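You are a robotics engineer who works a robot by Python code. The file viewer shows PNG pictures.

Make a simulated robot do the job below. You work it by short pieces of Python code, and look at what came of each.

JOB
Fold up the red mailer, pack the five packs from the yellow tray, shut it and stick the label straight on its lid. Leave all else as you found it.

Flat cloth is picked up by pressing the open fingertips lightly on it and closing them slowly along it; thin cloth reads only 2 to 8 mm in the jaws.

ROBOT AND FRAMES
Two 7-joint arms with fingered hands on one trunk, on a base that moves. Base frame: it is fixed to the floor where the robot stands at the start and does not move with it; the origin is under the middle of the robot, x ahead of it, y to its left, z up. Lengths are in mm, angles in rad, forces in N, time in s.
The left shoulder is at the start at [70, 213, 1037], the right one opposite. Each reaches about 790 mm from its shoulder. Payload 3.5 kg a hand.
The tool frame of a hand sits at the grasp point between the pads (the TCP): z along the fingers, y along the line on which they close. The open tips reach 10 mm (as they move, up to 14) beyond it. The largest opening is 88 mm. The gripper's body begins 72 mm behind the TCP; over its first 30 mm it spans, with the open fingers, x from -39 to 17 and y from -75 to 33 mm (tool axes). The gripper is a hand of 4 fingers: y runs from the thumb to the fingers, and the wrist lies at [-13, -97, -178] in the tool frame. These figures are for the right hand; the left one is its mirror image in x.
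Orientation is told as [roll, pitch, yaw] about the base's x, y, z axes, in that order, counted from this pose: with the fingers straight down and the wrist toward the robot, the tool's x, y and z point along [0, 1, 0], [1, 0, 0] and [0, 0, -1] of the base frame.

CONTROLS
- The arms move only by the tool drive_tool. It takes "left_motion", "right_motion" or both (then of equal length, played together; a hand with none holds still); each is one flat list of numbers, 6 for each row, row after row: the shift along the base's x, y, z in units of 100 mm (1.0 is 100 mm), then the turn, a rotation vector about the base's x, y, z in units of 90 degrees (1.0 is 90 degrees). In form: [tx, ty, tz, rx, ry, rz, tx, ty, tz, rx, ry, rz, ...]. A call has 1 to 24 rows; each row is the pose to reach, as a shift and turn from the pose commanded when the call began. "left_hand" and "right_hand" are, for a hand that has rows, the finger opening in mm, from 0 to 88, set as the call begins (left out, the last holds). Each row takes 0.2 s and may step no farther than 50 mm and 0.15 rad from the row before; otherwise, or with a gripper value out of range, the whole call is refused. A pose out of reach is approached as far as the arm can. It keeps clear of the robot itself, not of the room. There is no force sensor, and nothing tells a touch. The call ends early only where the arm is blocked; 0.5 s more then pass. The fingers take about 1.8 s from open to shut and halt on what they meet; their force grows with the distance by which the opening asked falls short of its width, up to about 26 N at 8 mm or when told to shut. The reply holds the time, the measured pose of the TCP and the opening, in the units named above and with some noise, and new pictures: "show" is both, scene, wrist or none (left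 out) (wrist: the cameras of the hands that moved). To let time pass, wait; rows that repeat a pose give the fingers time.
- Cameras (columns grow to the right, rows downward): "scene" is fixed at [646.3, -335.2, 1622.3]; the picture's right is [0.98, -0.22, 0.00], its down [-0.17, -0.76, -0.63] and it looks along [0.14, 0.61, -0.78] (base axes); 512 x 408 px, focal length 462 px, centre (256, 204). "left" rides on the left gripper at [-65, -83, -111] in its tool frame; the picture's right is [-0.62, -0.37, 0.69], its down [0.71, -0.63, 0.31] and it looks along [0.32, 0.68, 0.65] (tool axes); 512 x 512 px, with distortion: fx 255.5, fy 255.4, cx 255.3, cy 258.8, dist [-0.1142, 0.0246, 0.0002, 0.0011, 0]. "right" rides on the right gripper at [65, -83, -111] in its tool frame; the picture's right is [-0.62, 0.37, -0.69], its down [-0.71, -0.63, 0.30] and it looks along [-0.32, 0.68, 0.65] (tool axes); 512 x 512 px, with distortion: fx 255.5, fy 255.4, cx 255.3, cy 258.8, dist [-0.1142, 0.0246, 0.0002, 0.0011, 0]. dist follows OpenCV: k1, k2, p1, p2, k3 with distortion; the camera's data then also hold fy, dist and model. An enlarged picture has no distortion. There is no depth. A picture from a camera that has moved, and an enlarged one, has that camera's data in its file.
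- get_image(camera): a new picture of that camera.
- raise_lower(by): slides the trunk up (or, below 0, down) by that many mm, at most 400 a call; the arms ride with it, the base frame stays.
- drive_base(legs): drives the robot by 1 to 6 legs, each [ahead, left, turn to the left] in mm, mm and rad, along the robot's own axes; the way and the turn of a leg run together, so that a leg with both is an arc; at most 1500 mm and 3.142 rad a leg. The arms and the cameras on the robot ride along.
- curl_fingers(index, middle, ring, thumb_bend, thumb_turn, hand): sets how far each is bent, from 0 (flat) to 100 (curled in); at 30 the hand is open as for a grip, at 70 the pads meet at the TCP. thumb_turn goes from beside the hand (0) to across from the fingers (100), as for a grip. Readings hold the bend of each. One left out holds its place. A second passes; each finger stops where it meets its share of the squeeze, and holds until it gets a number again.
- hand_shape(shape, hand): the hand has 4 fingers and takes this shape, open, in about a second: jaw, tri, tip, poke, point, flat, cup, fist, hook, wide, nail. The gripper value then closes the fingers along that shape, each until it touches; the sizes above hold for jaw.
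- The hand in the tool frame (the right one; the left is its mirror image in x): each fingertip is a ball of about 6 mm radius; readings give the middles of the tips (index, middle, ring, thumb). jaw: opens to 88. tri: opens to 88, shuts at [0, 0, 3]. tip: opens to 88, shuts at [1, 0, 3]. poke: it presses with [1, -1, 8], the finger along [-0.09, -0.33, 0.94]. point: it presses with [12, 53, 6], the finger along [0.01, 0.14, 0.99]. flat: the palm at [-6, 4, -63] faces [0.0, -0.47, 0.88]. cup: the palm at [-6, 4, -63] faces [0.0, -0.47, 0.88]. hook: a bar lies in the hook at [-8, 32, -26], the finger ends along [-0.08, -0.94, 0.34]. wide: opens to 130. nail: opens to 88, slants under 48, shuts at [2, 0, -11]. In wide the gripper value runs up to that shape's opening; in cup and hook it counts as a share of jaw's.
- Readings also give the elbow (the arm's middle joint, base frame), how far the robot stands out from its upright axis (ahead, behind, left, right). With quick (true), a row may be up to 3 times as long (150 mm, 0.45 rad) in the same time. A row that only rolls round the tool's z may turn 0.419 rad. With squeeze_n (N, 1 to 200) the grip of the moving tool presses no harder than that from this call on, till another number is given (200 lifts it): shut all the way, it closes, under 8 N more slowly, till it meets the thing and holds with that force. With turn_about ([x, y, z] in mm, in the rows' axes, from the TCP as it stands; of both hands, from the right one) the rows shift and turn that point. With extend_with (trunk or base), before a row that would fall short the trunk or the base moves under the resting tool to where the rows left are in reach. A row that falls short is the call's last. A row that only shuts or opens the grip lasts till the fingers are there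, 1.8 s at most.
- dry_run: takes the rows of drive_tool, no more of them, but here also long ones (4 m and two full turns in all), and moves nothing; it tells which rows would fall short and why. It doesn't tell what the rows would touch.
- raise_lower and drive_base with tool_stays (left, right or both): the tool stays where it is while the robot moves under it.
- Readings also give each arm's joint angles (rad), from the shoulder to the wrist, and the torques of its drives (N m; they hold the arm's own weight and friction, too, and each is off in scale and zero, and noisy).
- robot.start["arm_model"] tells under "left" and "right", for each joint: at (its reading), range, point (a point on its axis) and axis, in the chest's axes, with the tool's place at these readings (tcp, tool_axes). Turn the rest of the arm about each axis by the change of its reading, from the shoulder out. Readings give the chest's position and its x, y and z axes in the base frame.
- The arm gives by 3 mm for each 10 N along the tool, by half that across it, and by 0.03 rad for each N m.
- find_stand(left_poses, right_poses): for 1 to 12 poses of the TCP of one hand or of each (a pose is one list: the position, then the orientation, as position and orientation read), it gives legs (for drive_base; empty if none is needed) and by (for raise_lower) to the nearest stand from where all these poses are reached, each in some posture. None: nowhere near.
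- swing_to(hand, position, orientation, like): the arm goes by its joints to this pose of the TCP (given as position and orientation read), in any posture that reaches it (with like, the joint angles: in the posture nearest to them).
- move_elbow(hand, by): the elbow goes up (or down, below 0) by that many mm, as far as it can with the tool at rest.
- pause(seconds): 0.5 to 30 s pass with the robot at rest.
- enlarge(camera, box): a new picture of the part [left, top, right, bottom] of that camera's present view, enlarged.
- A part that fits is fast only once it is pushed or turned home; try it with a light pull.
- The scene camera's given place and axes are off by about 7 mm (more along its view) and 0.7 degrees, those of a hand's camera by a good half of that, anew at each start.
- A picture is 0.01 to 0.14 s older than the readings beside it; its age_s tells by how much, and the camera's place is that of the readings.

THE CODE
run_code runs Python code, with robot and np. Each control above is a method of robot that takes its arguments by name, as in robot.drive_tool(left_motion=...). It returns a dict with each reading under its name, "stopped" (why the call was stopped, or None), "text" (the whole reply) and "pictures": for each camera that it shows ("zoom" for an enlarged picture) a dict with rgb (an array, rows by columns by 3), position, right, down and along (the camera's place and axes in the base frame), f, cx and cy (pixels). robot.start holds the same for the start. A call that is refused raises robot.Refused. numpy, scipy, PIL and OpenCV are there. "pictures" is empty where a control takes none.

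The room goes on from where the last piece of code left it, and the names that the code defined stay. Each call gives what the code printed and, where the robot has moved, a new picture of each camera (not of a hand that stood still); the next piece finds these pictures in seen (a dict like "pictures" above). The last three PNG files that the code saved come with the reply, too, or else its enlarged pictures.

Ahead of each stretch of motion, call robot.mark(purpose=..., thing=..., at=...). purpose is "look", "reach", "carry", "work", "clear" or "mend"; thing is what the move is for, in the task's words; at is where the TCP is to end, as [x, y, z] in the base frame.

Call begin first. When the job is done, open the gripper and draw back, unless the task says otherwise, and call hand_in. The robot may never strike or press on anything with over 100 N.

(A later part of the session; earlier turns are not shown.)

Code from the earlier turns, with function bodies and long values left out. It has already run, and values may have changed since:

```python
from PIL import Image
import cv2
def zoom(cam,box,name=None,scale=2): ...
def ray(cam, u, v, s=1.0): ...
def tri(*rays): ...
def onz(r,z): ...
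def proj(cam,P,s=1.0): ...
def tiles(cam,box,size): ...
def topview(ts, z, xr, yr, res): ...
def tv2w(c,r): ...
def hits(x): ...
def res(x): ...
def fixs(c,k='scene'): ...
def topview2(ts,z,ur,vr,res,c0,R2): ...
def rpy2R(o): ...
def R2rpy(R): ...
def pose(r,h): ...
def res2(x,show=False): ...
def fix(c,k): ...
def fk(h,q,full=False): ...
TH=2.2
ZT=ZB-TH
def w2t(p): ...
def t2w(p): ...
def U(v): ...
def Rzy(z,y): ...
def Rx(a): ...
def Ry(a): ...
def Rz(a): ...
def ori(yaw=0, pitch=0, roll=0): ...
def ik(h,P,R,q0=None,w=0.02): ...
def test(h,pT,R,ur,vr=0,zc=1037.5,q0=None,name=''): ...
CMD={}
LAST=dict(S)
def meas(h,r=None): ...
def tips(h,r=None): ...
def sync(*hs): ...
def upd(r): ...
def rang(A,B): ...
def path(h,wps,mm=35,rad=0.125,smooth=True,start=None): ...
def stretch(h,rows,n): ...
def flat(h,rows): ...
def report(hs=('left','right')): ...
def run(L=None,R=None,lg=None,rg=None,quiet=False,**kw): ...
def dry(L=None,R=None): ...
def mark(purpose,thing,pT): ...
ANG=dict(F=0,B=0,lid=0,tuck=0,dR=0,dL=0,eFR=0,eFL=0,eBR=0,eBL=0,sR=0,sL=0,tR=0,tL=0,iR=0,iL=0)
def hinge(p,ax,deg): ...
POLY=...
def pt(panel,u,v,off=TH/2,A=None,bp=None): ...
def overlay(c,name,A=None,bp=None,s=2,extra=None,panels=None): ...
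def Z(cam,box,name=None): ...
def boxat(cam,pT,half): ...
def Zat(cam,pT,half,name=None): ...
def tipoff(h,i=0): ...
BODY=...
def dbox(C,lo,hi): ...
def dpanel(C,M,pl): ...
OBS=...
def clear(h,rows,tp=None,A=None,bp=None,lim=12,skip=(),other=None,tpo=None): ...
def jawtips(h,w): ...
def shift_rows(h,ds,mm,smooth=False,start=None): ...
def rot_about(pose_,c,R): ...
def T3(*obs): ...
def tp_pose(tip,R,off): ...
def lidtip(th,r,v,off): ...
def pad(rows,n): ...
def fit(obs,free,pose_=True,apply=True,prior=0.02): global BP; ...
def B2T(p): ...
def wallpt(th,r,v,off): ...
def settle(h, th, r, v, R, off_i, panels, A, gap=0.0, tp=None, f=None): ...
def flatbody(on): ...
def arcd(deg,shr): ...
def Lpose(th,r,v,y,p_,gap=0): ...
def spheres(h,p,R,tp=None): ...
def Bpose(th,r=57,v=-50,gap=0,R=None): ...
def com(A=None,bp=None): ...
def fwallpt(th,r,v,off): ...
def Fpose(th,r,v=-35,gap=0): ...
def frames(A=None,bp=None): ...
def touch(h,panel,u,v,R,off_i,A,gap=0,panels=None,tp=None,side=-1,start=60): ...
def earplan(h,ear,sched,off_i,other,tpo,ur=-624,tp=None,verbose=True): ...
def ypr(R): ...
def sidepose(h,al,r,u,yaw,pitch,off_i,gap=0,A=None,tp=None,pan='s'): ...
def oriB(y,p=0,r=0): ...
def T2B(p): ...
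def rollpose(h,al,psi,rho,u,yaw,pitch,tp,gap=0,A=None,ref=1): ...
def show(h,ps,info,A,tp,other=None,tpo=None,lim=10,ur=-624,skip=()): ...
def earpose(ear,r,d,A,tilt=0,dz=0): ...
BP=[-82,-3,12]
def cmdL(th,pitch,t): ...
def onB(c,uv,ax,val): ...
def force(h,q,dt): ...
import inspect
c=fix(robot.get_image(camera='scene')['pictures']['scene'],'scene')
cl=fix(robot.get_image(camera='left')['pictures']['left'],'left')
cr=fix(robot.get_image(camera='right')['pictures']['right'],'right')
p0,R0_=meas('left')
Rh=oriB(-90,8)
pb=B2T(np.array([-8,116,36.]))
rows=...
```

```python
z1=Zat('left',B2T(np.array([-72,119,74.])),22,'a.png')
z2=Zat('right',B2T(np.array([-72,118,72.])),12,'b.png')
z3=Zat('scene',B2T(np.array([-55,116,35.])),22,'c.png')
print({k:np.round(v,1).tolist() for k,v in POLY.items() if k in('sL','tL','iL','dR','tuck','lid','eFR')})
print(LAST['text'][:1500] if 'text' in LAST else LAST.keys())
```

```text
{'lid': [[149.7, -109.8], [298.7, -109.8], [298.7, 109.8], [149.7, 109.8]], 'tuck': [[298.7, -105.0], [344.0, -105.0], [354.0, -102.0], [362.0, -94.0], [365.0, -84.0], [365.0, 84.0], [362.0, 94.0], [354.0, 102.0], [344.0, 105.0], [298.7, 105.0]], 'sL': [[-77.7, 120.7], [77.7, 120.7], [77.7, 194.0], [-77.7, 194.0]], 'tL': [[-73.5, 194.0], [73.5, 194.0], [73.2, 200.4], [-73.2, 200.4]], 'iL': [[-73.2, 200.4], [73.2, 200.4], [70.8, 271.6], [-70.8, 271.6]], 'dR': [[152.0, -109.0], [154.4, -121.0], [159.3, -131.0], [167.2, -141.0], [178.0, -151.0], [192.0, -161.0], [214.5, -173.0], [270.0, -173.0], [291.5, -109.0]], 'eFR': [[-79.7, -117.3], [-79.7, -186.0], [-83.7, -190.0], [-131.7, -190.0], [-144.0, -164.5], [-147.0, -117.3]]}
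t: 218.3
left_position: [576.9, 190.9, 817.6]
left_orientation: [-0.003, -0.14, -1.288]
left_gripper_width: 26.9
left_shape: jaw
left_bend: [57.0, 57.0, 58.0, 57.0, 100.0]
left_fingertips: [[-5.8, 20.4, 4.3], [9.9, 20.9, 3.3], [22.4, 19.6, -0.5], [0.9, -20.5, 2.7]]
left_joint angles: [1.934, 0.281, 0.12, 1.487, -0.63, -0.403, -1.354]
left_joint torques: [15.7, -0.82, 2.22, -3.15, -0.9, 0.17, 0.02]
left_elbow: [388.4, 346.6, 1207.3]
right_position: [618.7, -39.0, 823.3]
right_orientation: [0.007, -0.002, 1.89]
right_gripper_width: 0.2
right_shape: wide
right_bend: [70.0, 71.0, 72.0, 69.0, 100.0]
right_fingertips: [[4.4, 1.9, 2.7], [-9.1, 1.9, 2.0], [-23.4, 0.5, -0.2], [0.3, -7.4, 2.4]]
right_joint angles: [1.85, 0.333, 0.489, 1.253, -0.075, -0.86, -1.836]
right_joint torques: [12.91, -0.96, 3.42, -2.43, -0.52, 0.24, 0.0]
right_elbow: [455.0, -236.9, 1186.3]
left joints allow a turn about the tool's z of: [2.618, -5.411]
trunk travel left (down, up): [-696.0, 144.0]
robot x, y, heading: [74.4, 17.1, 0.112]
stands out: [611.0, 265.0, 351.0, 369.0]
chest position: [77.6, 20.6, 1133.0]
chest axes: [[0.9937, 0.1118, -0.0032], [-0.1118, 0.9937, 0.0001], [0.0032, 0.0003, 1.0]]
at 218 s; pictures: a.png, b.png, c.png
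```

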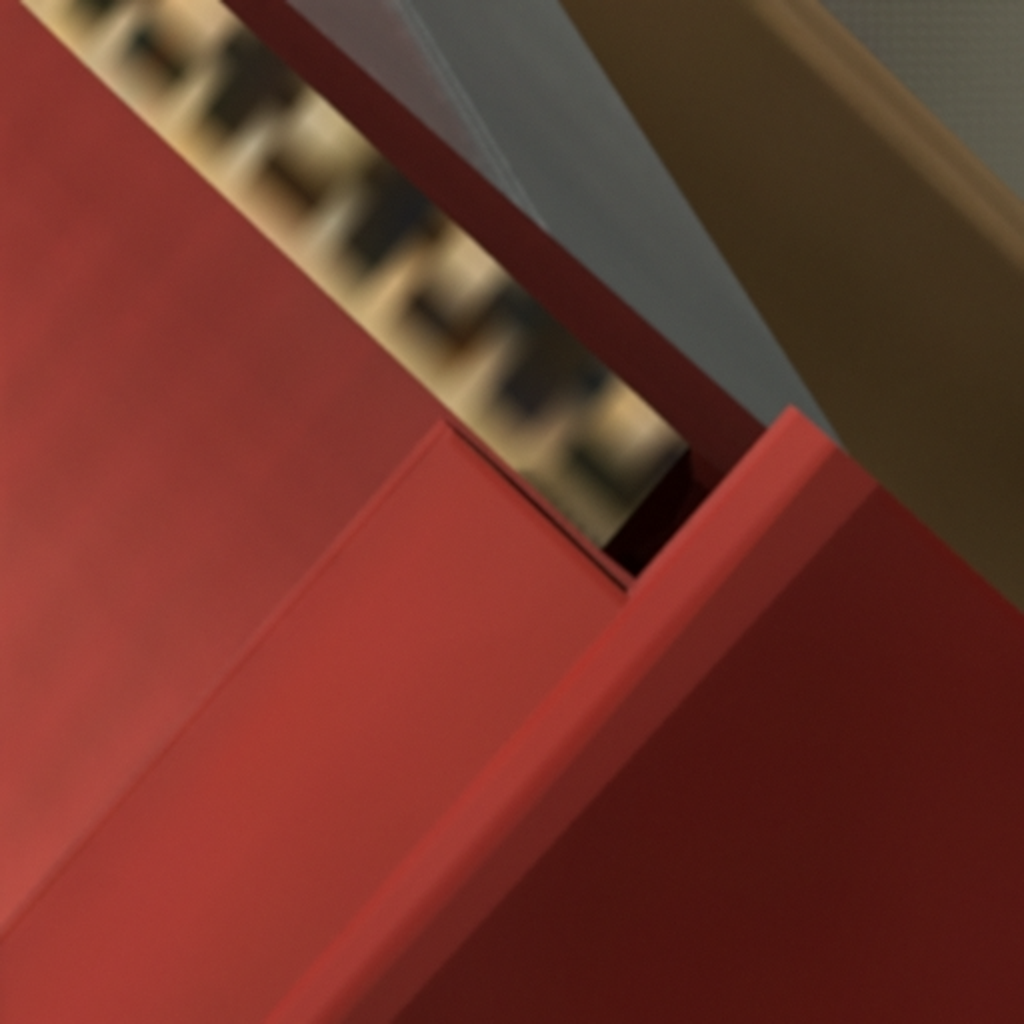

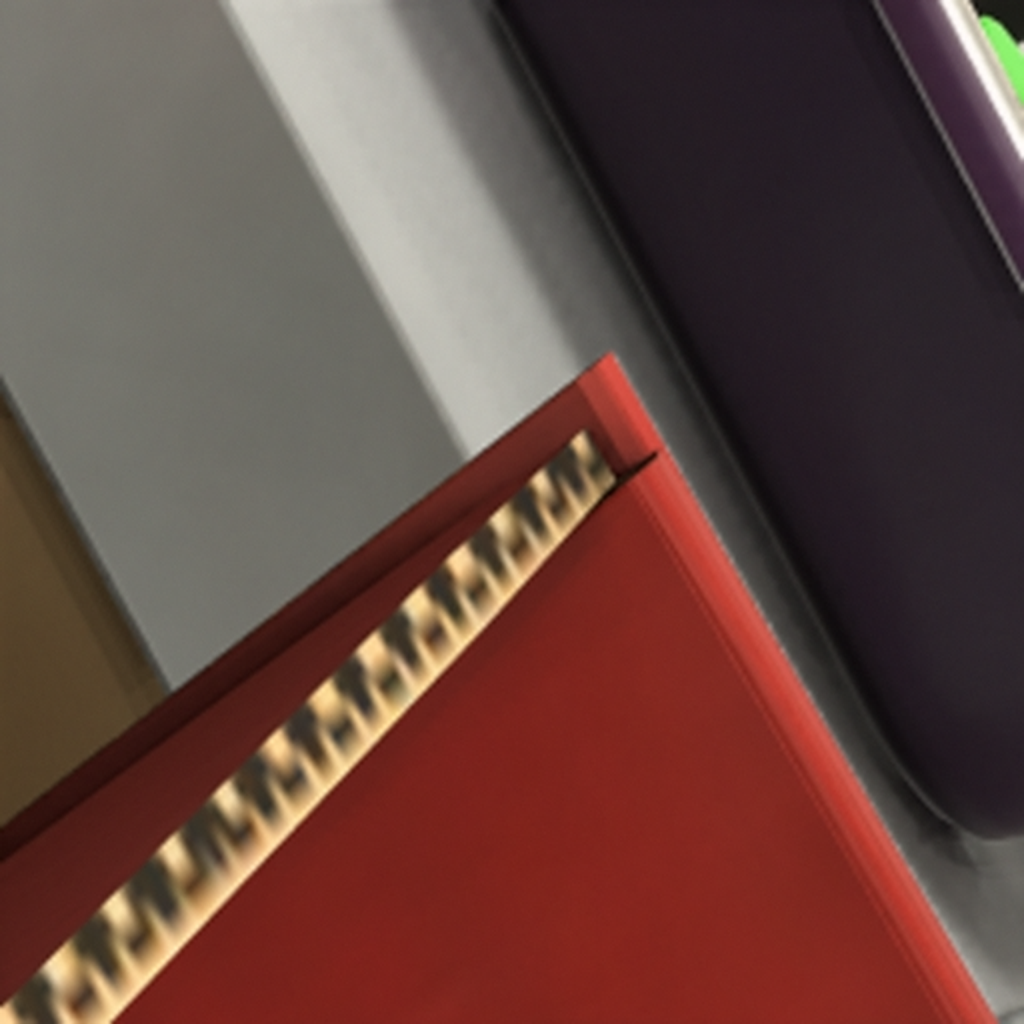

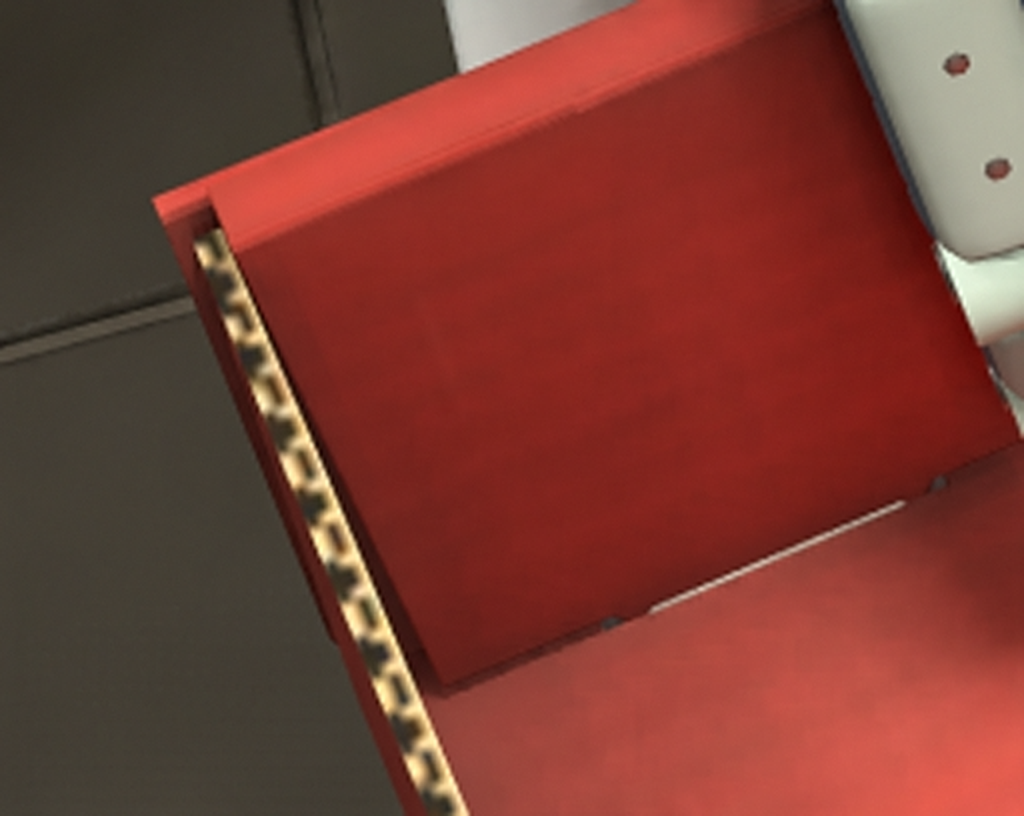

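```python
cr=fix(robot.get_image(camera='right')['pictures']['right'],'right')
Image.fromarray(cv2.resize(cr['rgb'],None,fx=2,fy=2,interpolation=cv2.INTER_CUBIC)).save('r.png')
def onzw(c,uv,zw):
    o,d=ray(c,*uv,2);return w2t(o+d*(zw-o[2])/d[2])
for z in (30,100,160,220):
    print(z,[onzw(cr,uv,z)[:2].round().tolist() for uv in [(203,300),(203,365),(160,445),(110,485),(30,505),(150,215),(55,145)]])
print('leg',onzw(cr,(190,262),0),onzw(cr,(352,243),0))
print(OBS)
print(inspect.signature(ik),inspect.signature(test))
print(w2t(np.array(LAST['chest position'])))
```

```text
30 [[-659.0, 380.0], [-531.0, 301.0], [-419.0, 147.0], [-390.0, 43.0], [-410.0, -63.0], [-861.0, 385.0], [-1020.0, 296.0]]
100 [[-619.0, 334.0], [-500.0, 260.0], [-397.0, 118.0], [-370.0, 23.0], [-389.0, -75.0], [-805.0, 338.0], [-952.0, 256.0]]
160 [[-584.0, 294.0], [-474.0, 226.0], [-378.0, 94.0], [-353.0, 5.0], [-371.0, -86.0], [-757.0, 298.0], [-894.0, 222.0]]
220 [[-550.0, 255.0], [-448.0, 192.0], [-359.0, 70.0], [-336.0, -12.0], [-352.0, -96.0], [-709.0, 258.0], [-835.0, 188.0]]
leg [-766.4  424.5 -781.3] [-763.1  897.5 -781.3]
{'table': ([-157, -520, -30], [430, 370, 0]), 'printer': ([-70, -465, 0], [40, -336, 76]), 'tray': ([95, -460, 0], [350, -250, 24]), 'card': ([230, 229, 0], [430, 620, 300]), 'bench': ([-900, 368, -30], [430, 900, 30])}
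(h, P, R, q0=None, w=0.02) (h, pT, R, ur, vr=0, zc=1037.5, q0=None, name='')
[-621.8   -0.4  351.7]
at 218 s; pictures: r.png
```

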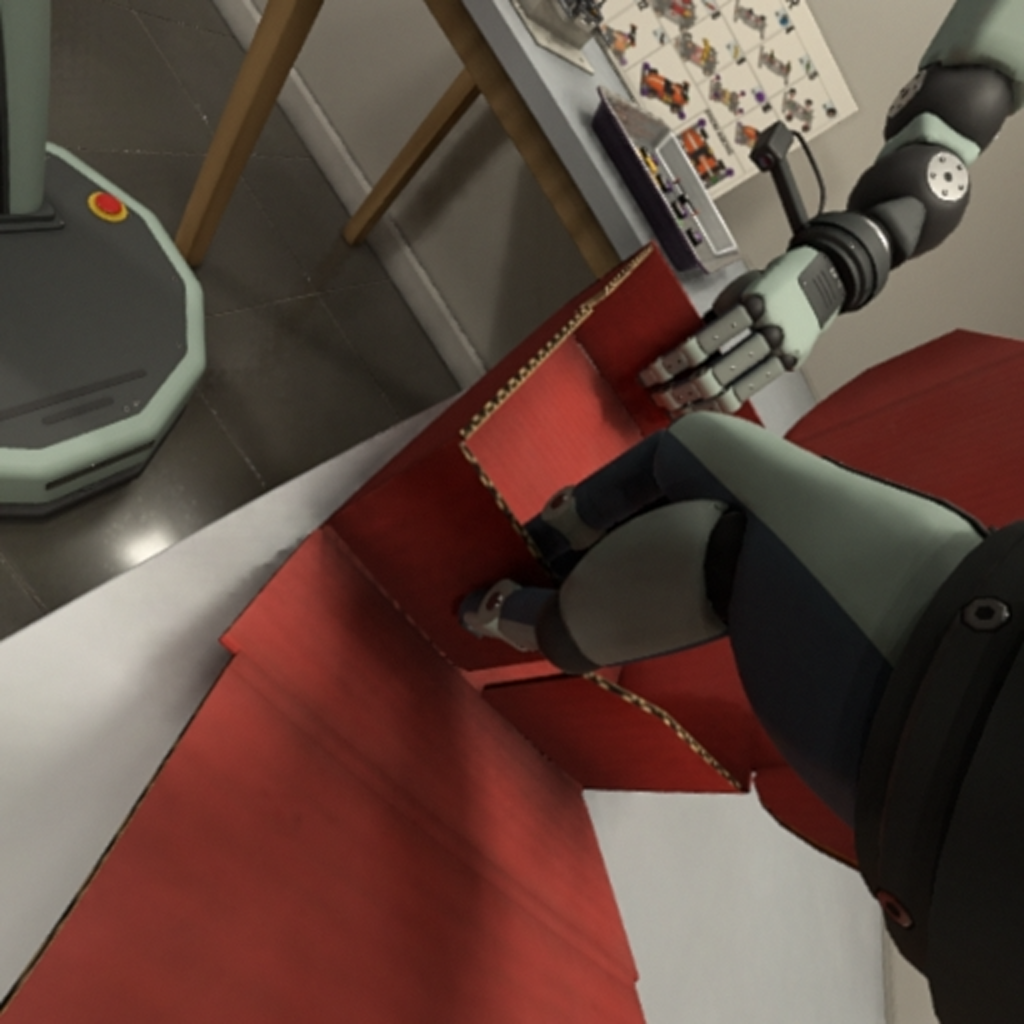

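```python
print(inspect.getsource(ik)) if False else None
def ikT(h,p,R,ur,vr,zc=1133):
    q,e,a,m=ik(h,np.array(p,float)-[ur,vr,zc-ZT],R);return '%.0f/%.2f'%(e,m)
for (ur,vr,zc) in [(-425,-120,1133),(-425,-120,1060),(-425,-170,1133),(-425,-60,1133)]:
    print(ur,vr,zc)
    for nm,p in [('black',(308,-436,12)),('blue',(283,-353,12)),('green',(156,-326,12)),('purple',(184,-404,12))]:
        print('  ',nm,[ (y,pi,ikT('right',p,ori(y,pi),ur,vr,zc)) for y,pi in [(0,0),(0,20),(45,0),(45,20),(90,0),(-30,15)]])
    print('   label',[ (y,pi,ikT('right',(-88,-415,80),ori(y,pi),ur,vr,zc)) for y,pi in [(-12,60),(-12,80),(20,70)]])
```

```text
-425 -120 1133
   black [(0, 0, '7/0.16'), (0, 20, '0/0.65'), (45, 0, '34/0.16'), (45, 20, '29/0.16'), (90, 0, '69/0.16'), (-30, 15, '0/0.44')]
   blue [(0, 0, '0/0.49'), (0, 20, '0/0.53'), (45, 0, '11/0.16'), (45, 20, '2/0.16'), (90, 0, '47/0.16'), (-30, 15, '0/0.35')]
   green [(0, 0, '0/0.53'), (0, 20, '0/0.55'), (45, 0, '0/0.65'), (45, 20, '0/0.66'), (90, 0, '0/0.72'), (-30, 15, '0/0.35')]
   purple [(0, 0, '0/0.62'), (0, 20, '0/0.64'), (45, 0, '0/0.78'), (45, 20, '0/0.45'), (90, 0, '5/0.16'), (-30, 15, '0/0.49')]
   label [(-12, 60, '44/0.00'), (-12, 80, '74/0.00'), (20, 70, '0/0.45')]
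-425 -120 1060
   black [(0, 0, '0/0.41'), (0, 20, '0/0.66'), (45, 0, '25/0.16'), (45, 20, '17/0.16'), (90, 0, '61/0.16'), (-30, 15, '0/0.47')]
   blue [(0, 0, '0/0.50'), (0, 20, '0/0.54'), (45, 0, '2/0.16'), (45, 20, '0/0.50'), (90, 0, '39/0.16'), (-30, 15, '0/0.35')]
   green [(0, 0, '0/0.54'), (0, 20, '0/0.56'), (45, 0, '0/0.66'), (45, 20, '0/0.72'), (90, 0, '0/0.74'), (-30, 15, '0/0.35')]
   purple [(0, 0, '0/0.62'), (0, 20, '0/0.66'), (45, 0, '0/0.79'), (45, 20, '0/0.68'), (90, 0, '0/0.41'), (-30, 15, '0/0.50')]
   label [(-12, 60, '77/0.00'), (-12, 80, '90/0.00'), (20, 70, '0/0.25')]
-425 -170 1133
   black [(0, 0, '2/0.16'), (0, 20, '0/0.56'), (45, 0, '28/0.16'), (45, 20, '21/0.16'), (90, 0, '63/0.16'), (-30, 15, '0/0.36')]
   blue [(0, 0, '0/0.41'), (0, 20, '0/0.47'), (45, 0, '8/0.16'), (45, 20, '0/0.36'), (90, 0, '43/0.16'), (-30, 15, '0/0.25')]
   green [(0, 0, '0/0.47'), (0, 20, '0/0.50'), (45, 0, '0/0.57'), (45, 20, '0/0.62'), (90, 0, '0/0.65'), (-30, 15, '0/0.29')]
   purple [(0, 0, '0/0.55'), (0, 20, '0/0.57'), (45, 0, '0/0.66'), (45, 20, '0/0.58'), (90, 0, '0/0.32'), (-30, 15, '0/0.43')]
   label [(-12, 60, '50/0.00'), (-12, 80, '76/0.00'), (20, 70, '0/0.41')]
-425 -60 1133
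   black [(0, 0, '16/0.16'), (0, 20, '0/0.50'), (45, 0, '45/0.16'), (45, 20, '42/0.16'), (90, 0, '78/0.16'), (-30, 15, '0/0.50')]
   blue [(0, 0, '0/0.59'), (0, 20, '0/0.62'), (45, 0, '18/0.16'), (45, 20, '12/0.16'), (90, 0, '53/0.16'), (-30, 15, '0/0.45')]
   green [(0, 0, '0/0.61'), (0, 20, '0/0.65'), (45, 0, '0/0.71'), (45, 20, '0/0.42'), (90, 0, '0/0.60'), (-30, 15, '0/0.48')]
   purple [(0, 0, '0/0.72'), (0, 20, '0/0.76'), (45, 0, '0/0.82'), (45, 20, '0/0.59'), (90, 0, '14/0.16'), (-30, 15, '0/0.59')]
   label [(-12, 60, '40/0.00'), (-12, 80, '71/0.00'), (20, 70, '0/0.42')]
at 218 s; pictures: none, as the robot has not moved
```

```python
BPsave=list(BP)
tpR=jawtips('right',64)
def showR(ps,info,A,tp,ur,vr,lim=10,skip=(),h='right'):
    q,e,a,m=ik(h,ps[0]-[ur,vr,1133-ZT],ps[1])
    print(A.get('sR'),A.get('tR',0)*2,info,'ik %.0f %.2f'%(e,m),'mid',T2B(ps[0]+ps[1]@tp[1]).round(0),'th',T2B(ps[0]+ps[1]@tp[3]).round(0),end=' ')
    clear(h,[ps],tp=tp,A=A,lim=lim,skip=skip)
A0={'lid':-25,'dR':15}
for bp in ([60,20,0],[40,70,0],[80,0,10]):
    BP=list(bp);print('BP',bp)
    for al,psi,rho,pi,yw in [(39,1,56,40,80),(39,1,50,48,80),(55,4,48,46,80),(68,7,46,44,78),(80,10,46,42,76),(88,38,46,38,80),(91,56,46,36,84),(92,72,46,32,87),(92,84,46,28,90)]:
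        ps,info,A=rollpose('right',al,psi,rho,0,yw,pi,tpR,A=A0)
        showR(ps,info,A,tpR,-425,-120,lim=15,skip=('iR',))
BP=list(BPsave)
```

```text
BP [60, 20, 0]
39 1.0 (10.0, 'iR', 'i0.8') ik 0 0.45 mid [   0. -232.   80.] th [ -19. -289.   32.] right 1 rows; near: {'printer': (-7.4, 'cam', 0)}
39 1.0 (8.5, 'iR', 'i1') ik 0 0.46 mid [   0. -226.   77.] th [ -18. -276.   21.] right 1 rows; near: {'printer': (-22.1, 'wrist', 0)}
55 4.0 (9.0, 'iR', 'i1') ik 0 0.49 mid [   0. -199.  103.] th [ -18. -251.   49.] right 1 rows; near: {'printer': (-2.9, 'cam', 0)}
68 7.0 (9.5, 'iR', 'i1') ik 0 0.51 mid [   0. -171.  117.] th [ -20. -224.   65.] right 1 rows; near: {}
80 10.0 (10.0, 'iR', 'i1') ik 0 0.54 mid [   0. -144.  126.] th [ -23. -198.   76.] right 1 rows; near: {}
88 38.0 (8.0, 'iR', 'i1') ik 0 0.57 mid [   0. -101.  122.] th [ -20. -160.   77.] right 1 rows; near: {}
91 56.0 (7.0, 'iR', 'i1') ik 0 0.58 mid [  0. -82. 111.] th [ -16. -143.   67.] right 1 rows; near: {}
92 72.0 (7.0, 'iR', 'm1') ik 0 0.62 mid [  0. -72.  99.] th [ -12. -137.   60.] right 1 rows; near: {'eFR': (14.9, 't1', 0), 'sR': (11.3, 't1', 0)}
92 84.0 (7.0, 'iR', 'm1') ik 0 0.59 mid [  0. -68.  89.] th [  -9. -137.   55.] right 1 rows; near: {'eFR': (14.5, 't1', 0), 'eBR': (14.3, 't1', 0), 'sR': (10.7, 't1', 0)}
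BP [40, 70, 0]
39 1.0 (10.0, 'iR', 'i0.8') ik 0 0.52 mid [   0. -232.   80.] th [ -19. -289.   32.] right 1 rows; near: {'printer': (-4.2, 'cam', 0)}
39 1.0 (8.5, 'iR', 'i1') ik 0 0.47 mid [   0. -226.   77.] th [ -18. -276.   21.] right 1 rows; near: {'printer': (-22.1, 'wrist', 0)}
55 4.0 (9.0, 'iR', 'i1') ik 0 0.50 mid [   0. -199.  103.] th [ -18. -251.   49.] right 1 rows; near: {'printer': (11.8, 'wrist', 0)}
68 7.0 (9.5, 'iR', 'i1') ik 0 0.52 mid [   0. -171.  117.] th [ -20. -224.   65.] right 1 rows; near: {}
80 10.0 (10.0, 'iR', 'i1') ik 0 0.54 mid [   0. -144.  126.] th [ -23. -198.   76.] right 1 rows; near: {}
88 38.0 (8.0, 'iR', 'i1') ik 0 0.59 mid [   0. -101.  122.] th [ -20. -160.   77.] right 1 rows; near: {}
91 56.0 (7.0, 'iR', 'i1') ik 0 0.59 mid [  0. -82. 111.] th [ -16. -143.   67.] right 1 rows; near: {}
92 72.0 (7.0, 'iR', 'm1') ik 0 0.54 mid [  0. -72.  99.] th [ -12. -137.   60.] right 1 rows; near: {'eFR': (14.9, 't1', 0), 'sR': (11.3, 't1', 0)}
92 84.0 (7.0, 'iR', 'm1') ik 0 0.50 mid [  0. -68.  89.] th [  -9. -137.   55.] right 1 rows; near: {'eFR': (14.5, 't1', 0), 'eBR': (14.3, 't1', 0), 'sR': (10.7, 't1', 0)}
BP [80, 0, 10]
39 1.0 (10.0, 'iR', 'i0.8') ik 0 0.67 mid [  -0. -232.   80.] th [ -19. -289.   32.] right 1 rows; near: {'printer': (-7.3, 'cam', 0), 'tray': (1.7, 't1', 0)}
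39 1.0 (8.5, 'iR', 'i1') ik 0 0.70 mid [  -0. -226.   77.] th [ -18. -276.   21.] right 1 rows; near: {'printer': (-20.7, 'cam', 0), 'tray': (-6.0, 't1', 0)}
55 4.0 (9.0, 'iR', 'i1') ik 0 0.59 mid [  -0. -199.  103.] th [ -18. -251.   49.] right 1 rows; near: {'printer': (-2.9, 'cam', 0)}
68 7.0 (9.5, 'iR', 'i1') ik 0 0.50 mid [  -0. -171.  117.] th [ -20. -224.   65.] right 1 rows; near: {}
80 10.0 (10.0, 'iR', 'i1') ik 0 0.51 mid [  -0. -144.  126.] th [ -23. -198.   76.] right 1 rows; near: {}
88 38.0 (8.0, 'iR', 'i1') ik 0 0.55 mid [  -0. -101.  122.] th [ -20. -160.   77.] right 1 rows; near: {}
91 56.0 (7.0, 'iR', 'i1') ik 0 0.55 mid [  0. -82. 111.] th [ -16. -143.   67.] right 1 rows; near: {}
92 72.0 (7.0, 'iR', 'm1') ik 0 0.56 mid [  0. -72.  99.] th [ -12. -137.   60.] right 1 rows; near: {'eFR': (14.9, 't1', 0), 'sR': (11.3, 't1', 0)}
92 84.0 (7.0, 'iR', 'm1') ik 0 0.62 mid [  0. -68.  89.] th [  -9. -137.   55.] right 1 rows; near: {'eFR': (14.5, 't1', 0), 'eBR': (14.3, 't1', 0), 'sR': (10.7, 't1', 0)}
at 218 s; pictures: none, as the robot has not moved
```

```python
OBS['label']=([-115,-455,74],[15,-355,82])
ur,vr=-425,-100
pL,RL=meas('left');pR,RR=meas('right')
print('hold now',ikT('left',pL,RL,ur,vr),ikT('right',pR,RR,ur,vr))
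for bp in ([20,20,6],[0,40,9.7]):
    BP=list(bp);print('BP',bp,'left hold',ikT('left',B2T(np.array([-8,117.5,36.])),oriB(-90,8),ur,vr),'ear',ikT('right',B2T(np.array([-29,-117.,42.])),oriB(92,0),ur,vr))
    for al,psi,rho,pi,yw in [(39,1,58,28,80),(39,1,58,34,80),(55,4,52,34,80),(68,7,48,38,78),(80,10,46,42,76),(92,84,46,28,90)]:
        ps,info,A=rollpose('right',al,psi,rho,0,yw,pi,tpR,A=A0)
        showR(ps,info,A,tpR,ur,vr,lim=30,skip=('iR','sR','tR','eFR','eBR','table'))
    for y in (20,45,70,90):
        print(y,[ikT('right',B2T(np.array(p,float)),oriB(y,pi),ur,vr) for p,pi in [((30,-150,150),10),((140,-165,130),10),((140,-165,130),35)]])
BP=list(BPsave)
```

```text
hold now 0/0.31 0/0.42
BP [20, 20, 6] left hold 0/0.59 ear 0/0.44
39 1.0 (12.5, 'iR', 'i0.8') ik 0 0.49 mid [   0. -235.   79.] th [ -21. -301.   45.] right 1 rows; near: {'printer': (18.7, 'tbase', 0), 'label': (23.2, 'cam', 0)}
39 1.0 (11.5, 'iR', 'i0.8') ik 0 0.46 mid [   0. -234.   80.] th [ -20. -296.   38.] right 1 rows; near: {'printer': (11.0, 'tbase', 0), 'label': (5.5, 'cam', 0)}
55 4.0 (9.0, 'iR', 'i1') ik 0 0.52 mid [  -0. -201.  106.] th [ -20. -263.   65.] right 1 rows; near: {}
68 7.0 (9.5, 'iR', 'i1') ik 0 0.55 mid [   0. -172.  119.] th [ -22. -230.   73.] right 1 rows; near: {}
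80 10.0 (10.0, 'iR', 'i1') ik 0 0.54 mid [  -0. -144.  126.] th [ -23. -198.   76.] right 1 rows; near: {}
92 84.0 (7.0, 'iR', 'm1') ik 0 0.63 mid [  0. -68.  89.] th [  -9. -137.   55.] right 1 rows; near: {}
20 ['0/0.40', '0/0.44', '0/0.48']
45 ['0/0.51', '0/0.49', '0/0.64']
70 ['0/0.58', '0/0.52', '0/0.58']
90 ['0/0.56', '0/0.53', '0/0.48']
BP [0, 40, 9.7] left hold 0/0.59 ear 0/0.41
39 1.0 (12.5, 'iR', 'i0.8') ik 0 0.59 mid [   0. -235.   79.] th [ -21. -301.   45.] right 1 rows; near: {'printer': (29.2, 'cam', 0), 'label': (23.2, 'cam', 0)}
39 1.0 (11.5, 'iR', 'i0.8') ik 0 0.55 mid [   0. -234.   80.] th [ -20. -296.   38.] right 1 rows; near: {'printer': (11.5, 'cam', 0), 'label': (5.5, 'cam', 0)}
55 4.0 (9.0, 'iR', 'i1') ik 0 0.57 mid [  -0. -201.  106.] th [ -20. -263.   65.] right 1 rows; near: {}
68 7.0 (9.5, 'iR', 'i1') ik 0 0.56 mid [   0. -172.  119.] th [ -22. -230.   73.] right 1 rows; near: {}
80 10.0 (10.0, 'iR', 'i1') ik 0 0.54 mid [  -0. -144.  126.] th [ -23. -198.   76.] right 1 rows; near: {}
92 84.0 (7.0, 'iR', 'm1') ik 0 0.59 mid [  0. -68.  89.] th [  -9. -137.   55.] right 1 rows; near: {}
20 ['0/0.41', '0/0.42', '0/0.46']
45 ['0/0.51', '0/0.46', '0/0.60']
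70 ['0/0.55', '0/0.48', '0/0.55']
90 ['0/0.52', '0/0.48', '0/0.46']
at 218 s; pictures: none, as the robot has not moved
```

```python
pL,RL=CMD['left'];pL=meas('left')[0];pL[2]=36
mark('reach','red mailer: hold its left wall',pL)
run(L=[(pL,RL)],lg=0)
ch=w2t(np.array(LAST['chest position']));print(ch)
mark('carry','red mailer: step up to the table to slide it in',pL)
r=upd(robot.drive_base(legs=[[197,-100,0]],tool_stays='both'));print(r['stopped']);report()
print(w2t(np.array(LAST['chest position'])),LAST['robot x, y, heading'])
```

```text
left p [-105.2  112.1   35.6] err [ 1.5 -1.2 -0.4] aerr 0.2 w 10.8 q [1.93, 0.28, 0.12, 1.48, -0.63, -0.41, -1.35]
   tips [[-108.1, 100.4, 33.5], [-92.5, 103.1, 33.2], [-79.9, 102.6, 36.9], [-107.6, 125.8, 30.8]] bend [65.0, 65.0, 64.0, 64.0, 100.0]
[-621.8   -0.4  351.7]
None
left p [-105.9  113.2   35.9] err [ 0.7 -0.1 -0.1] aerr 0.5 w 0.2 q [2.2, 0.52, -0.36, 2.21, -0.72, -0.24, -1.98]
   tips [[-110.3, 106.5, 32.6], [-94.9, 109.2, 34.1], [-81.5, 111.6, 35.7], [-107.7, 124.1, 32.1]] bend [70.0, 70.0, 70.0, 66.0, 100.0]
right p [ -93.7 -119.2   42.9] err [0.3 0.9 1.8] aerr 0.2 w 0.2 q [2.02, 0.31, 0.58, 2.11, 0.01, -0.13, -1.73]
   tips [[-99.7, -117.4, 40.2], [-85.6, -113.7, 41.3], [-70.9, -114.0, 43.1], [-92.5, -126.5, 40.5]] bend [70.0, 71.0, 72.0, 69.0, 100.0]
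[-428.1  -99.4  352.3] [277.0, -54.6, 0.108]
at 224 s; pictures: scene, left
```

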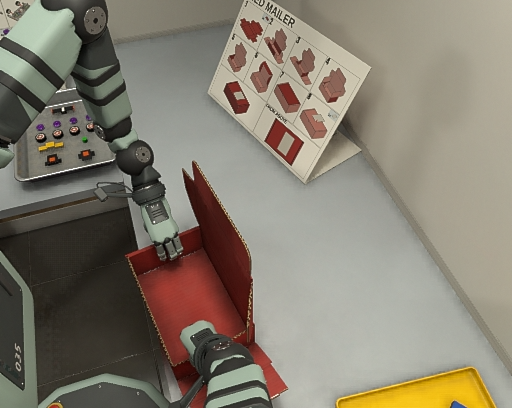

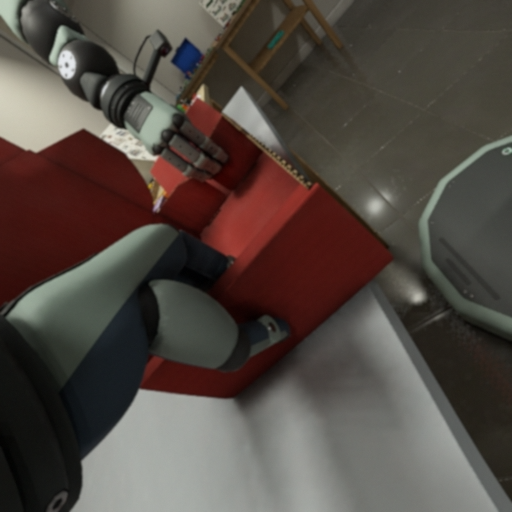

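```python
UR,VR=-428.1,-99.4
def carry(bp1,hs=('left','right'),n=6):
    bp0=np.array(BP,float);bp1=np.array(bp1,float);out={h:[] for h in hs}
    for t in np.linspace(0,1,n+1)[1:]:
        t=t*t*(3-2*t);q=bp0+(bp1-bp0)*t;Rr=Rz(q[2]-bp0[2])
        for h in hs:
            p,R=CMD[h];out[h].append((np.r_[q[:2],0]+Rr@(p-np.r_[bp0[:2],0]),Rr@R))
    return out
o=carry([30,30,6])
mark('carry','red mailer: slide it fully onto the table',o['left'][-1][0])
run(L=o['left'],R=o['right'])
BP=[30,30,6.]
c=fix(robot.get_image(camera='scene')['pictures']['scene'],'scene') ; overlay(c,'s.png')
cr=fix(robot.get_image(camera='right')['pictures']['right'],'right'); overlay(cr,'r.png')
cl=fix(robot.get_image(camera='left')['pictures']['left'],'left'); overlay(cl,'l.png')
```

```text
left p [ 13.7 145.2  36.3] err [ 1.3 -0.   0.3] aerr 0.7 w 0.2 q [2.06, 0.53, -0.16, 1.66, -0.74, -0.57, -1.67]
   tips [[8.9, 140.3, 32.7], [24.4, 140.5, 34.4], [38.0, 142.6, 37.1], [12.6, 156.2, 32.5]] bend [70.0, 70.0, 70.0, 65.0, 100.0]
right p [  8.6 -88.1  43.2] err [-1.1  0.4  2.1] aerr 0.3 w 0.2 q [1.94, 0.19, 0.63, 1.68, 0.01, -0.39, -1.62]
   tips [[3.0, -85.4, 39.4], [17.1, -83.2, 41.5], [31.7, -84.4, 43.3], [9.4, -95.5, 40.8]] bend [70.0, 71.0, 72.0, 69.0, 100.0]
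at 226 s; pictures: scene, right, left, s.png, r.png, l.png
```

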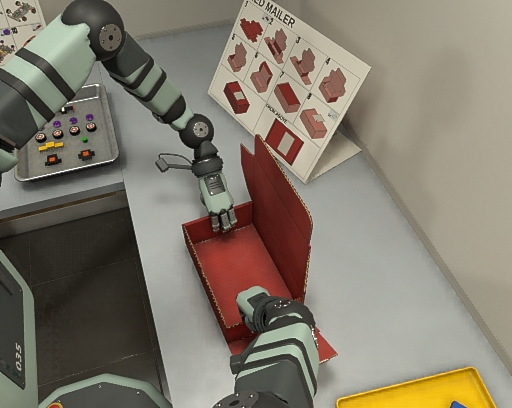

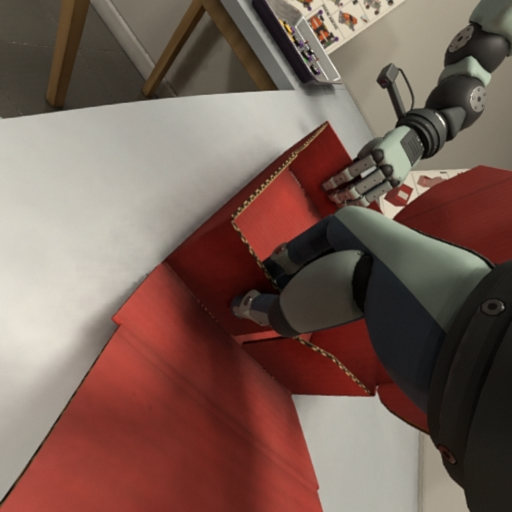

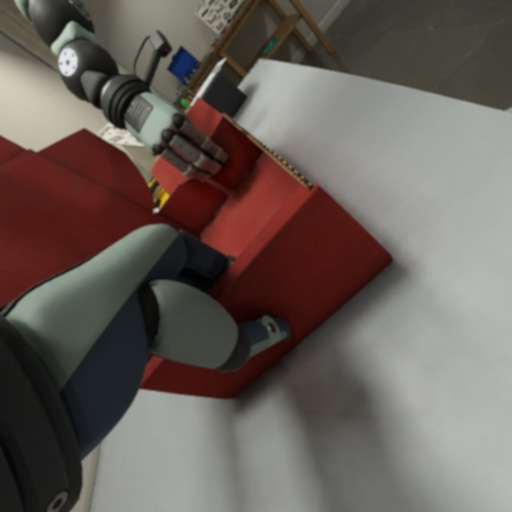

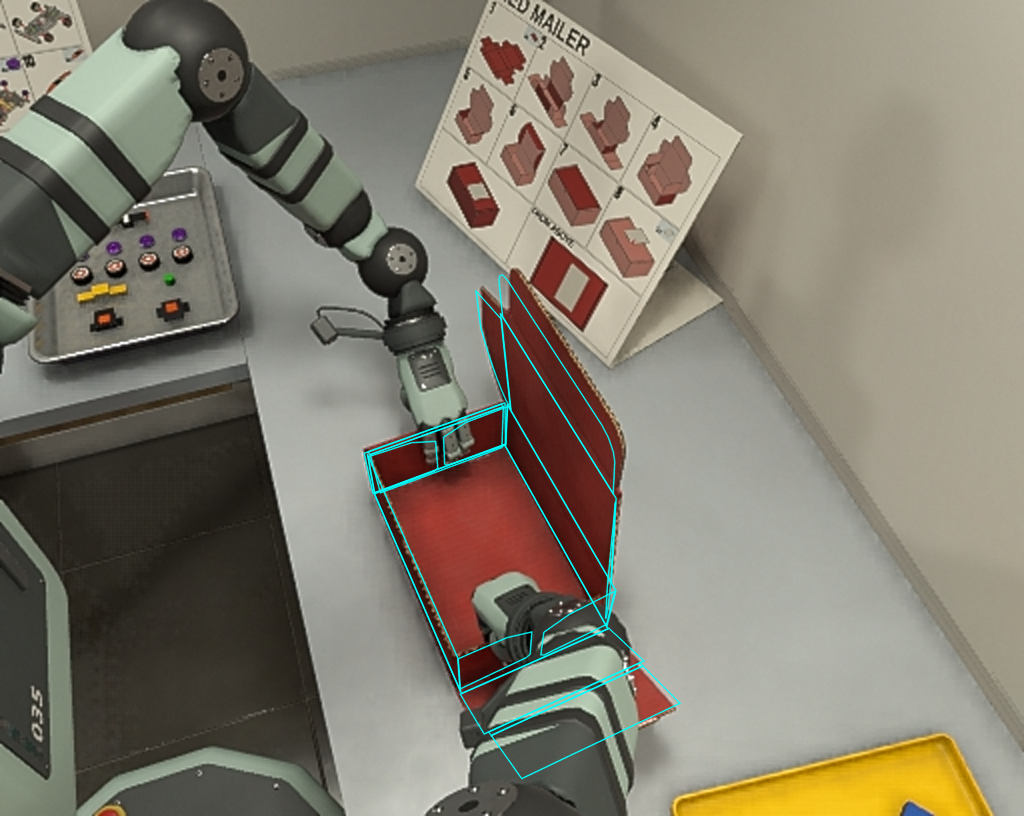

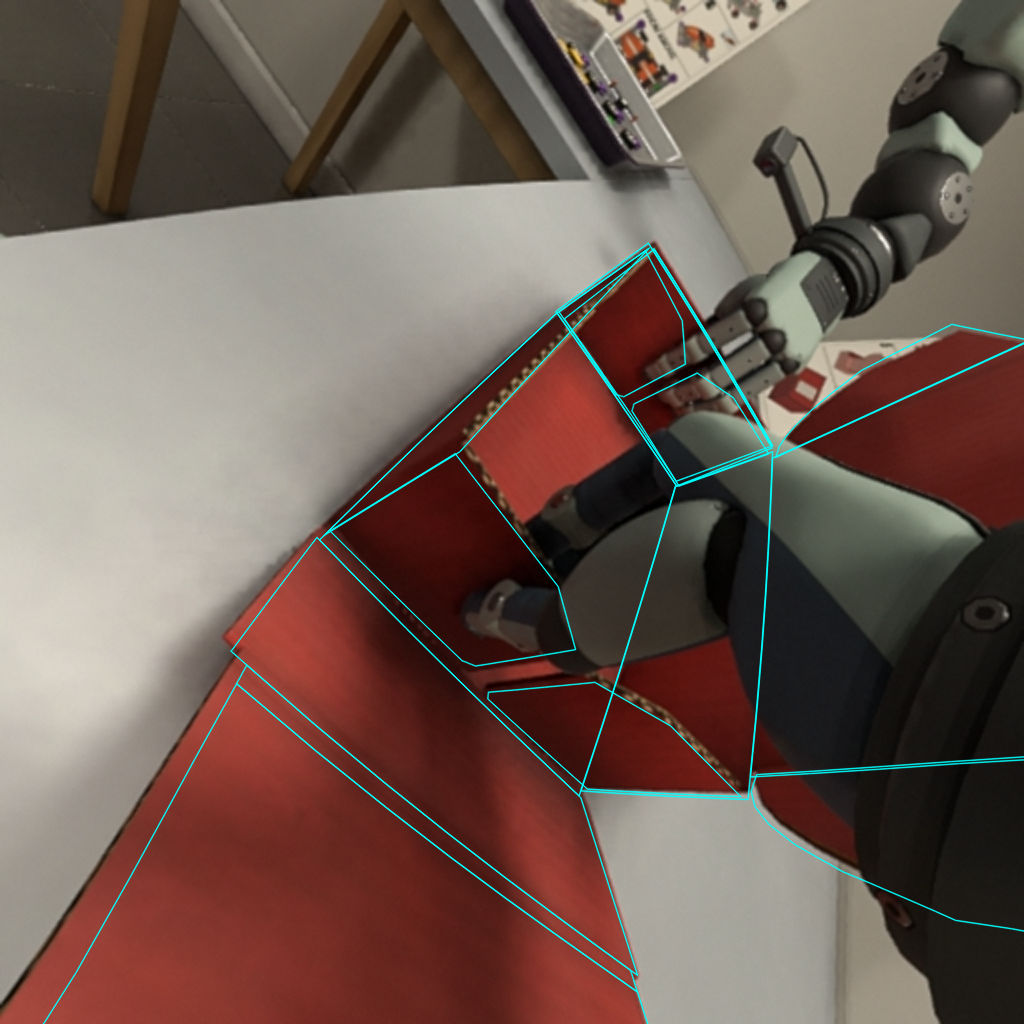

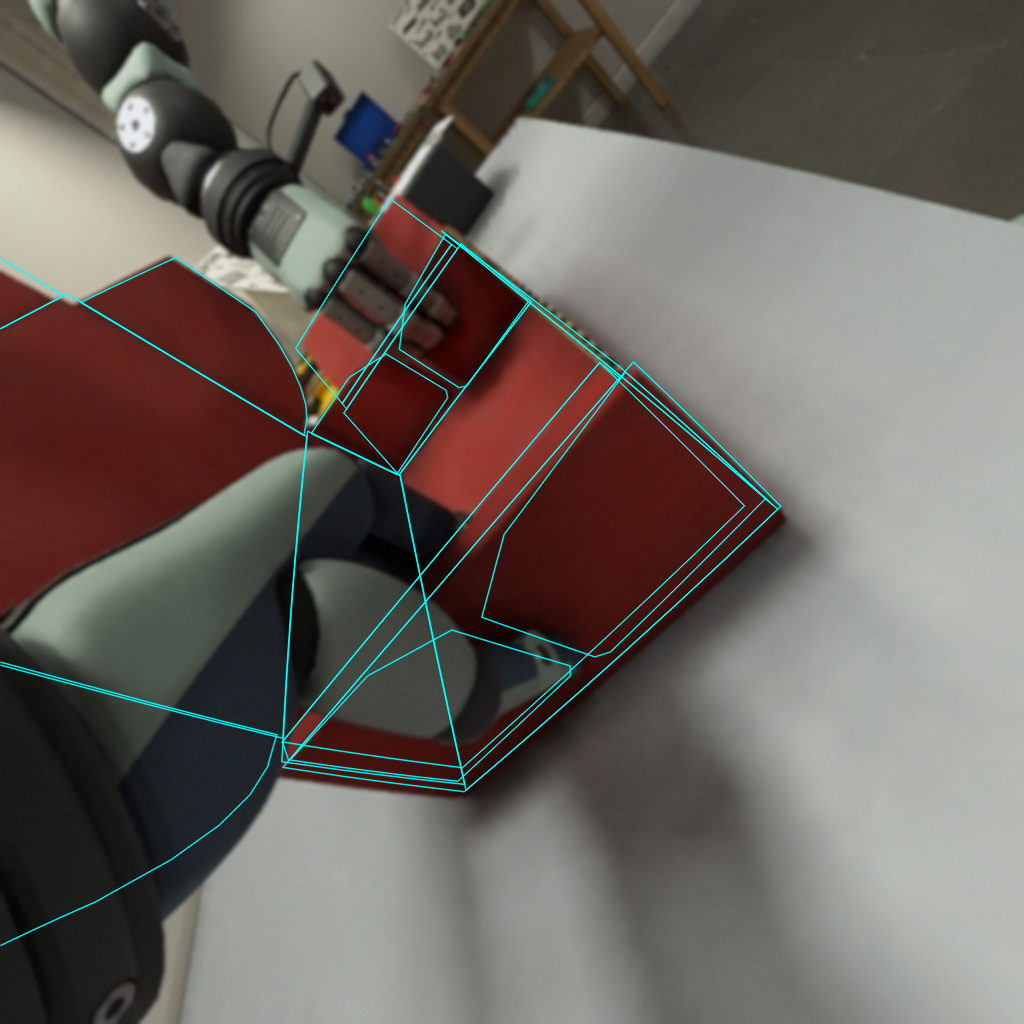

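```python
BP=[29.5,30.3,5.6];ANG.update(lid=3,tL=90,iL=90,sL=90,F=92)
tpW=jawtips('right',30)
def wrench(d,beta,pitch=25,h0=112,rho=32,A=None):
    A=dict(A or {},dR=d);M=frames(A)['dR'];p=(M@[149.7+h0,-109-rho,TH/2,1])[:3]
    R=oriB(90-d-beta,pitch);return tp_pose(p,R,(tpW[0]+tpW[3])/2),A
for d,be in [(33.5,58),(33.5,29),(15,29),(0,29),(-25,29),(-5,45)]:
    ps,A=wrench(d,be);M=np.linalg.inv(frames(A)['dR'])
    print(d,be,[ (M@np.r_[ps[0]+ps[1]@t,1])[:3].round(1).tolist() for t in tpW[[0,3]]],ikT('right',*ps,UR,VR),end=' ')
    clear('right',[ps],tp=tpW,A=A,lim=15)
p0,R0_=CMD['right']
ps0,A=wrench(33.5,58)
wps=[(p0+[0,0,45],R0_),(B2T(np.array([0,-135,170.])),oriB(55,12)),(ps0[0]+[-8,0,40],oriB(5,25)),ps0]
rowsA=path('right',wps,mm=35,rad=0.14)
clear('right',rowsA[1:],tp=tpW,lim=15,other=CMD['left']);dry(R=rowsA)
```

```text
33.5 58 [[269.9, -128.5, -14.2], [253.5, -153.5, 16.4]] 0/0.29 right 1 rows; near: {'lid': (14.2, 'i0.6', 0), 'dR': (2.1, 'i0.8', 0)}
33.5 29 [[270.0, -122.7, -6.3], [253.4, -159.3, 8.5]] 0/0.46 right 1 rows; near: {'lid': (7.7, 'i1', 0), 'dR': (-4.2, 'i0.8', 0)}
15 29 [[270.1, -122.7, -6.3], [253.3, -159.3, 8.5]] 0/0.60 right 1 rows; near: {'lid': (7.7, 'i1', 0), 'dR': (-4.2, 'i0.8', 0)}
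0 29 [[270.1, -122.8, -6.3], [253.3, -159.2, 8.5]] 0/0.62 right 1 rows; near: {'lid': (7.8, 'i1', 0), 'dR': (-4.2, 'i0.8', 0)}
-25 29 [[270.3, -122.8, -6.3], [253.1, -159.2, 8.5]] 0/0.64 right 1 rows; near: {'lid': (8.1, 'i1', 0), 'dR': (-4.2, 'i0.8', 0)}
-5 45 [[270.1, -125.5, -11.0], [253.3, -156.5, 13.2]] 0/0.60 right 1 rows; near: {'lid': (11.9, 'i0.8', 0), 'dR': (-0.4, 'i0.8', 0)}
right 13 rows; near: {'dR': (1.9, 'r1', 7), 'lid': (14.2, 'i0.6', 12)}
14 rows: every row is in reach
right fingertips at the last pose, as now bent (base frame): [[811.0, 6.0, 969.0], [813.0, -8.0, 971.0], [813.0, -24.0, 973.0], [803.0, -1.0, 967.0]]
at 226 s; pictures: scene
```

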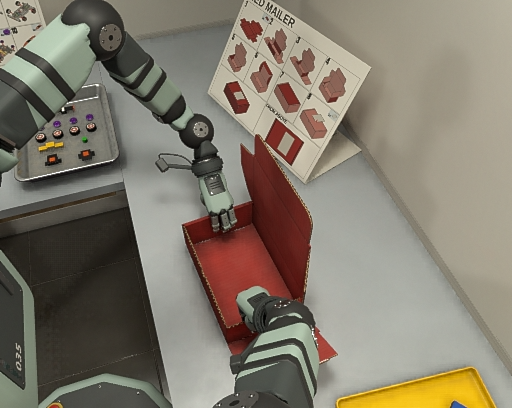

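```python
for pi in (12,18):
  for d,be in [(33.5,58),(33.5,33),(-25,33)]:
    ps,A=wrench(d,be,pitch=pi,h0=113);M=np.linalg.inv(frames(A)['dR'])
    print(pi,d,be,[ (M@np.r_[ps[0]+ps[1]@t,1])[:3].round(1).tolist() for t in tpW[[0,3]]],ikT('right',*ps,UR,VR),end=' ')
    clear('right',[ps],tp=tpW,A=A,lim=15)
ps0,A=wrench(33.5,58,pitch=15,h0=113)
up=(ps0[0]+[-3,0,42],ps0[1])
wps=[(p0+[0,0,50],R0_),(B2T(np.array([-8,-135,185.])),oriB(55,8)),(up[0]+[-28,0,2],oriB(18,13)),up]
rowsA=path('right',wps,mm=38,rad=0.14)
clear('right',rowsA[1:],tp=tpW,lim=15,other=CMD['left'])
```

```text
12 33.5 58 [[266.3, -127.8, -15.3], [259.1, -154.2, 17.5]] 0/0.33 right 1 rows; near: {'lid': (13.1, 'i0.6', 0), 'dR': (5.2, 'i0.6', 0)}
12 33.5 33 [[266.4, -122.1, -8.2], [259.0, -159.9, 10.4]] 0/0.50 right 1 rows; near: {'lid': (6.9, 'i0.6', 0), 'tuck': (11.9, 'i0.33', 0), 'dR': (-0.9, 'i0.8', 0)}
12 -25 33 [[266.7, -122.2, -8.2], [258.7, -159.8, 10.4]] 0/0.53 right 1 rows; near: {'lid': (7.5, 'i0.8', 0), 'tuck': (11.9, 'i0.6', 0), 'dR': (-0.9, 'i0.8', 0)}
18 33.5 58 [[268.5, -128.0, -14.9], [256.9, -154.0, 17.1]] 0/0.32 right 1 rows; near: {'lid': (13.3, 'i0.6', 0), 'dR': (4.2, 'i0.8', 0)}
18 33.5 33 [[268.5, -122.5, -8.0], [256.9, -159.5, 10.2]] 0/0.51 right 1 rows; near: {'lid': (7.9, 'i0.8', 0), 'tuck': (13.9, 'i0.6', 0), 'dR': (-1.9, 'i0.8', 0)}
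18 -25 33 [[268.8, -122.6, -8.0], [256.6, -159.4, 10.2]] 0/0.56 right 1 rows; near: {'lid': (8.4, 'i0.8', 0), 'tuck': (13.9, 'i0.6', 0), 'dR': (-1.9, 'i0.8', 0)}
right 13 rows; near: {}
at 226 s; pictures: none, as the robot has not moved
```

```python
mark('mend','red mailer: bent right dust flap',up[0])
rowsA=[(p0+[0,0,1],R0_)]+rowsA
pL,RL=CMD['left']
run(R=rowsA,L=pad(path('left',[(pL+[0,0,-4],RL)],mm=2),len(rowsA)),rg=30)
print(LAST['right_fingertips'])
c=fix(robot.get_image(camera='scene')['pictures']['scene'],'scene') ; overlay(c,'s.png')
cr=fix(robot.get_image(camera='right')['pictures']['right'],'right'); overlay(cr,'r.png')
cl=fix(robot.get_image(camera='left')['pictures']['left'],'left'); overlay(cl,'l.png')
```

```text
left p [ 13.9 142.4  34.5] err [ 1.5 -2.8  2.5] aerr 0.6 w 0.0 q [2.06, 0.53, -0.16, 1.66, -0.74, -0.56, -1.67]
   tips [[9.1, 135.5, 31.8], [24.6, 137.7, 32.6], [36.3, 140.3, 36.3], [11.8, 152.4, 30.8]] bend [67.0, 70.0, 71.0, 66.0, 100.0]
right p [  99.5 -102.4  232.2] err [ 0.8 -1.   1.2] aerr 0.3 w 29.7 q [2.43, 0.01, 0.9, 1.94, 0.88, 0.29, 0.22]
   tips [[119.9, -95.8, 234.9], [121.5, -110.7, 234.0], [123.2, -123.9, 237.6], [78.9, -103.2, 223.1]] bend [56.0, 57.0, 56.0, 58.0, 100.0]
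[[5.1, 20.8, 2.9], [-9.9, 21.1, 3.8], [-23.1, 22.7, 0.5], [0.7, -22.3, 3.4]]
at 230 s; pictures: scene, right, s.png, r.png, l.png
```

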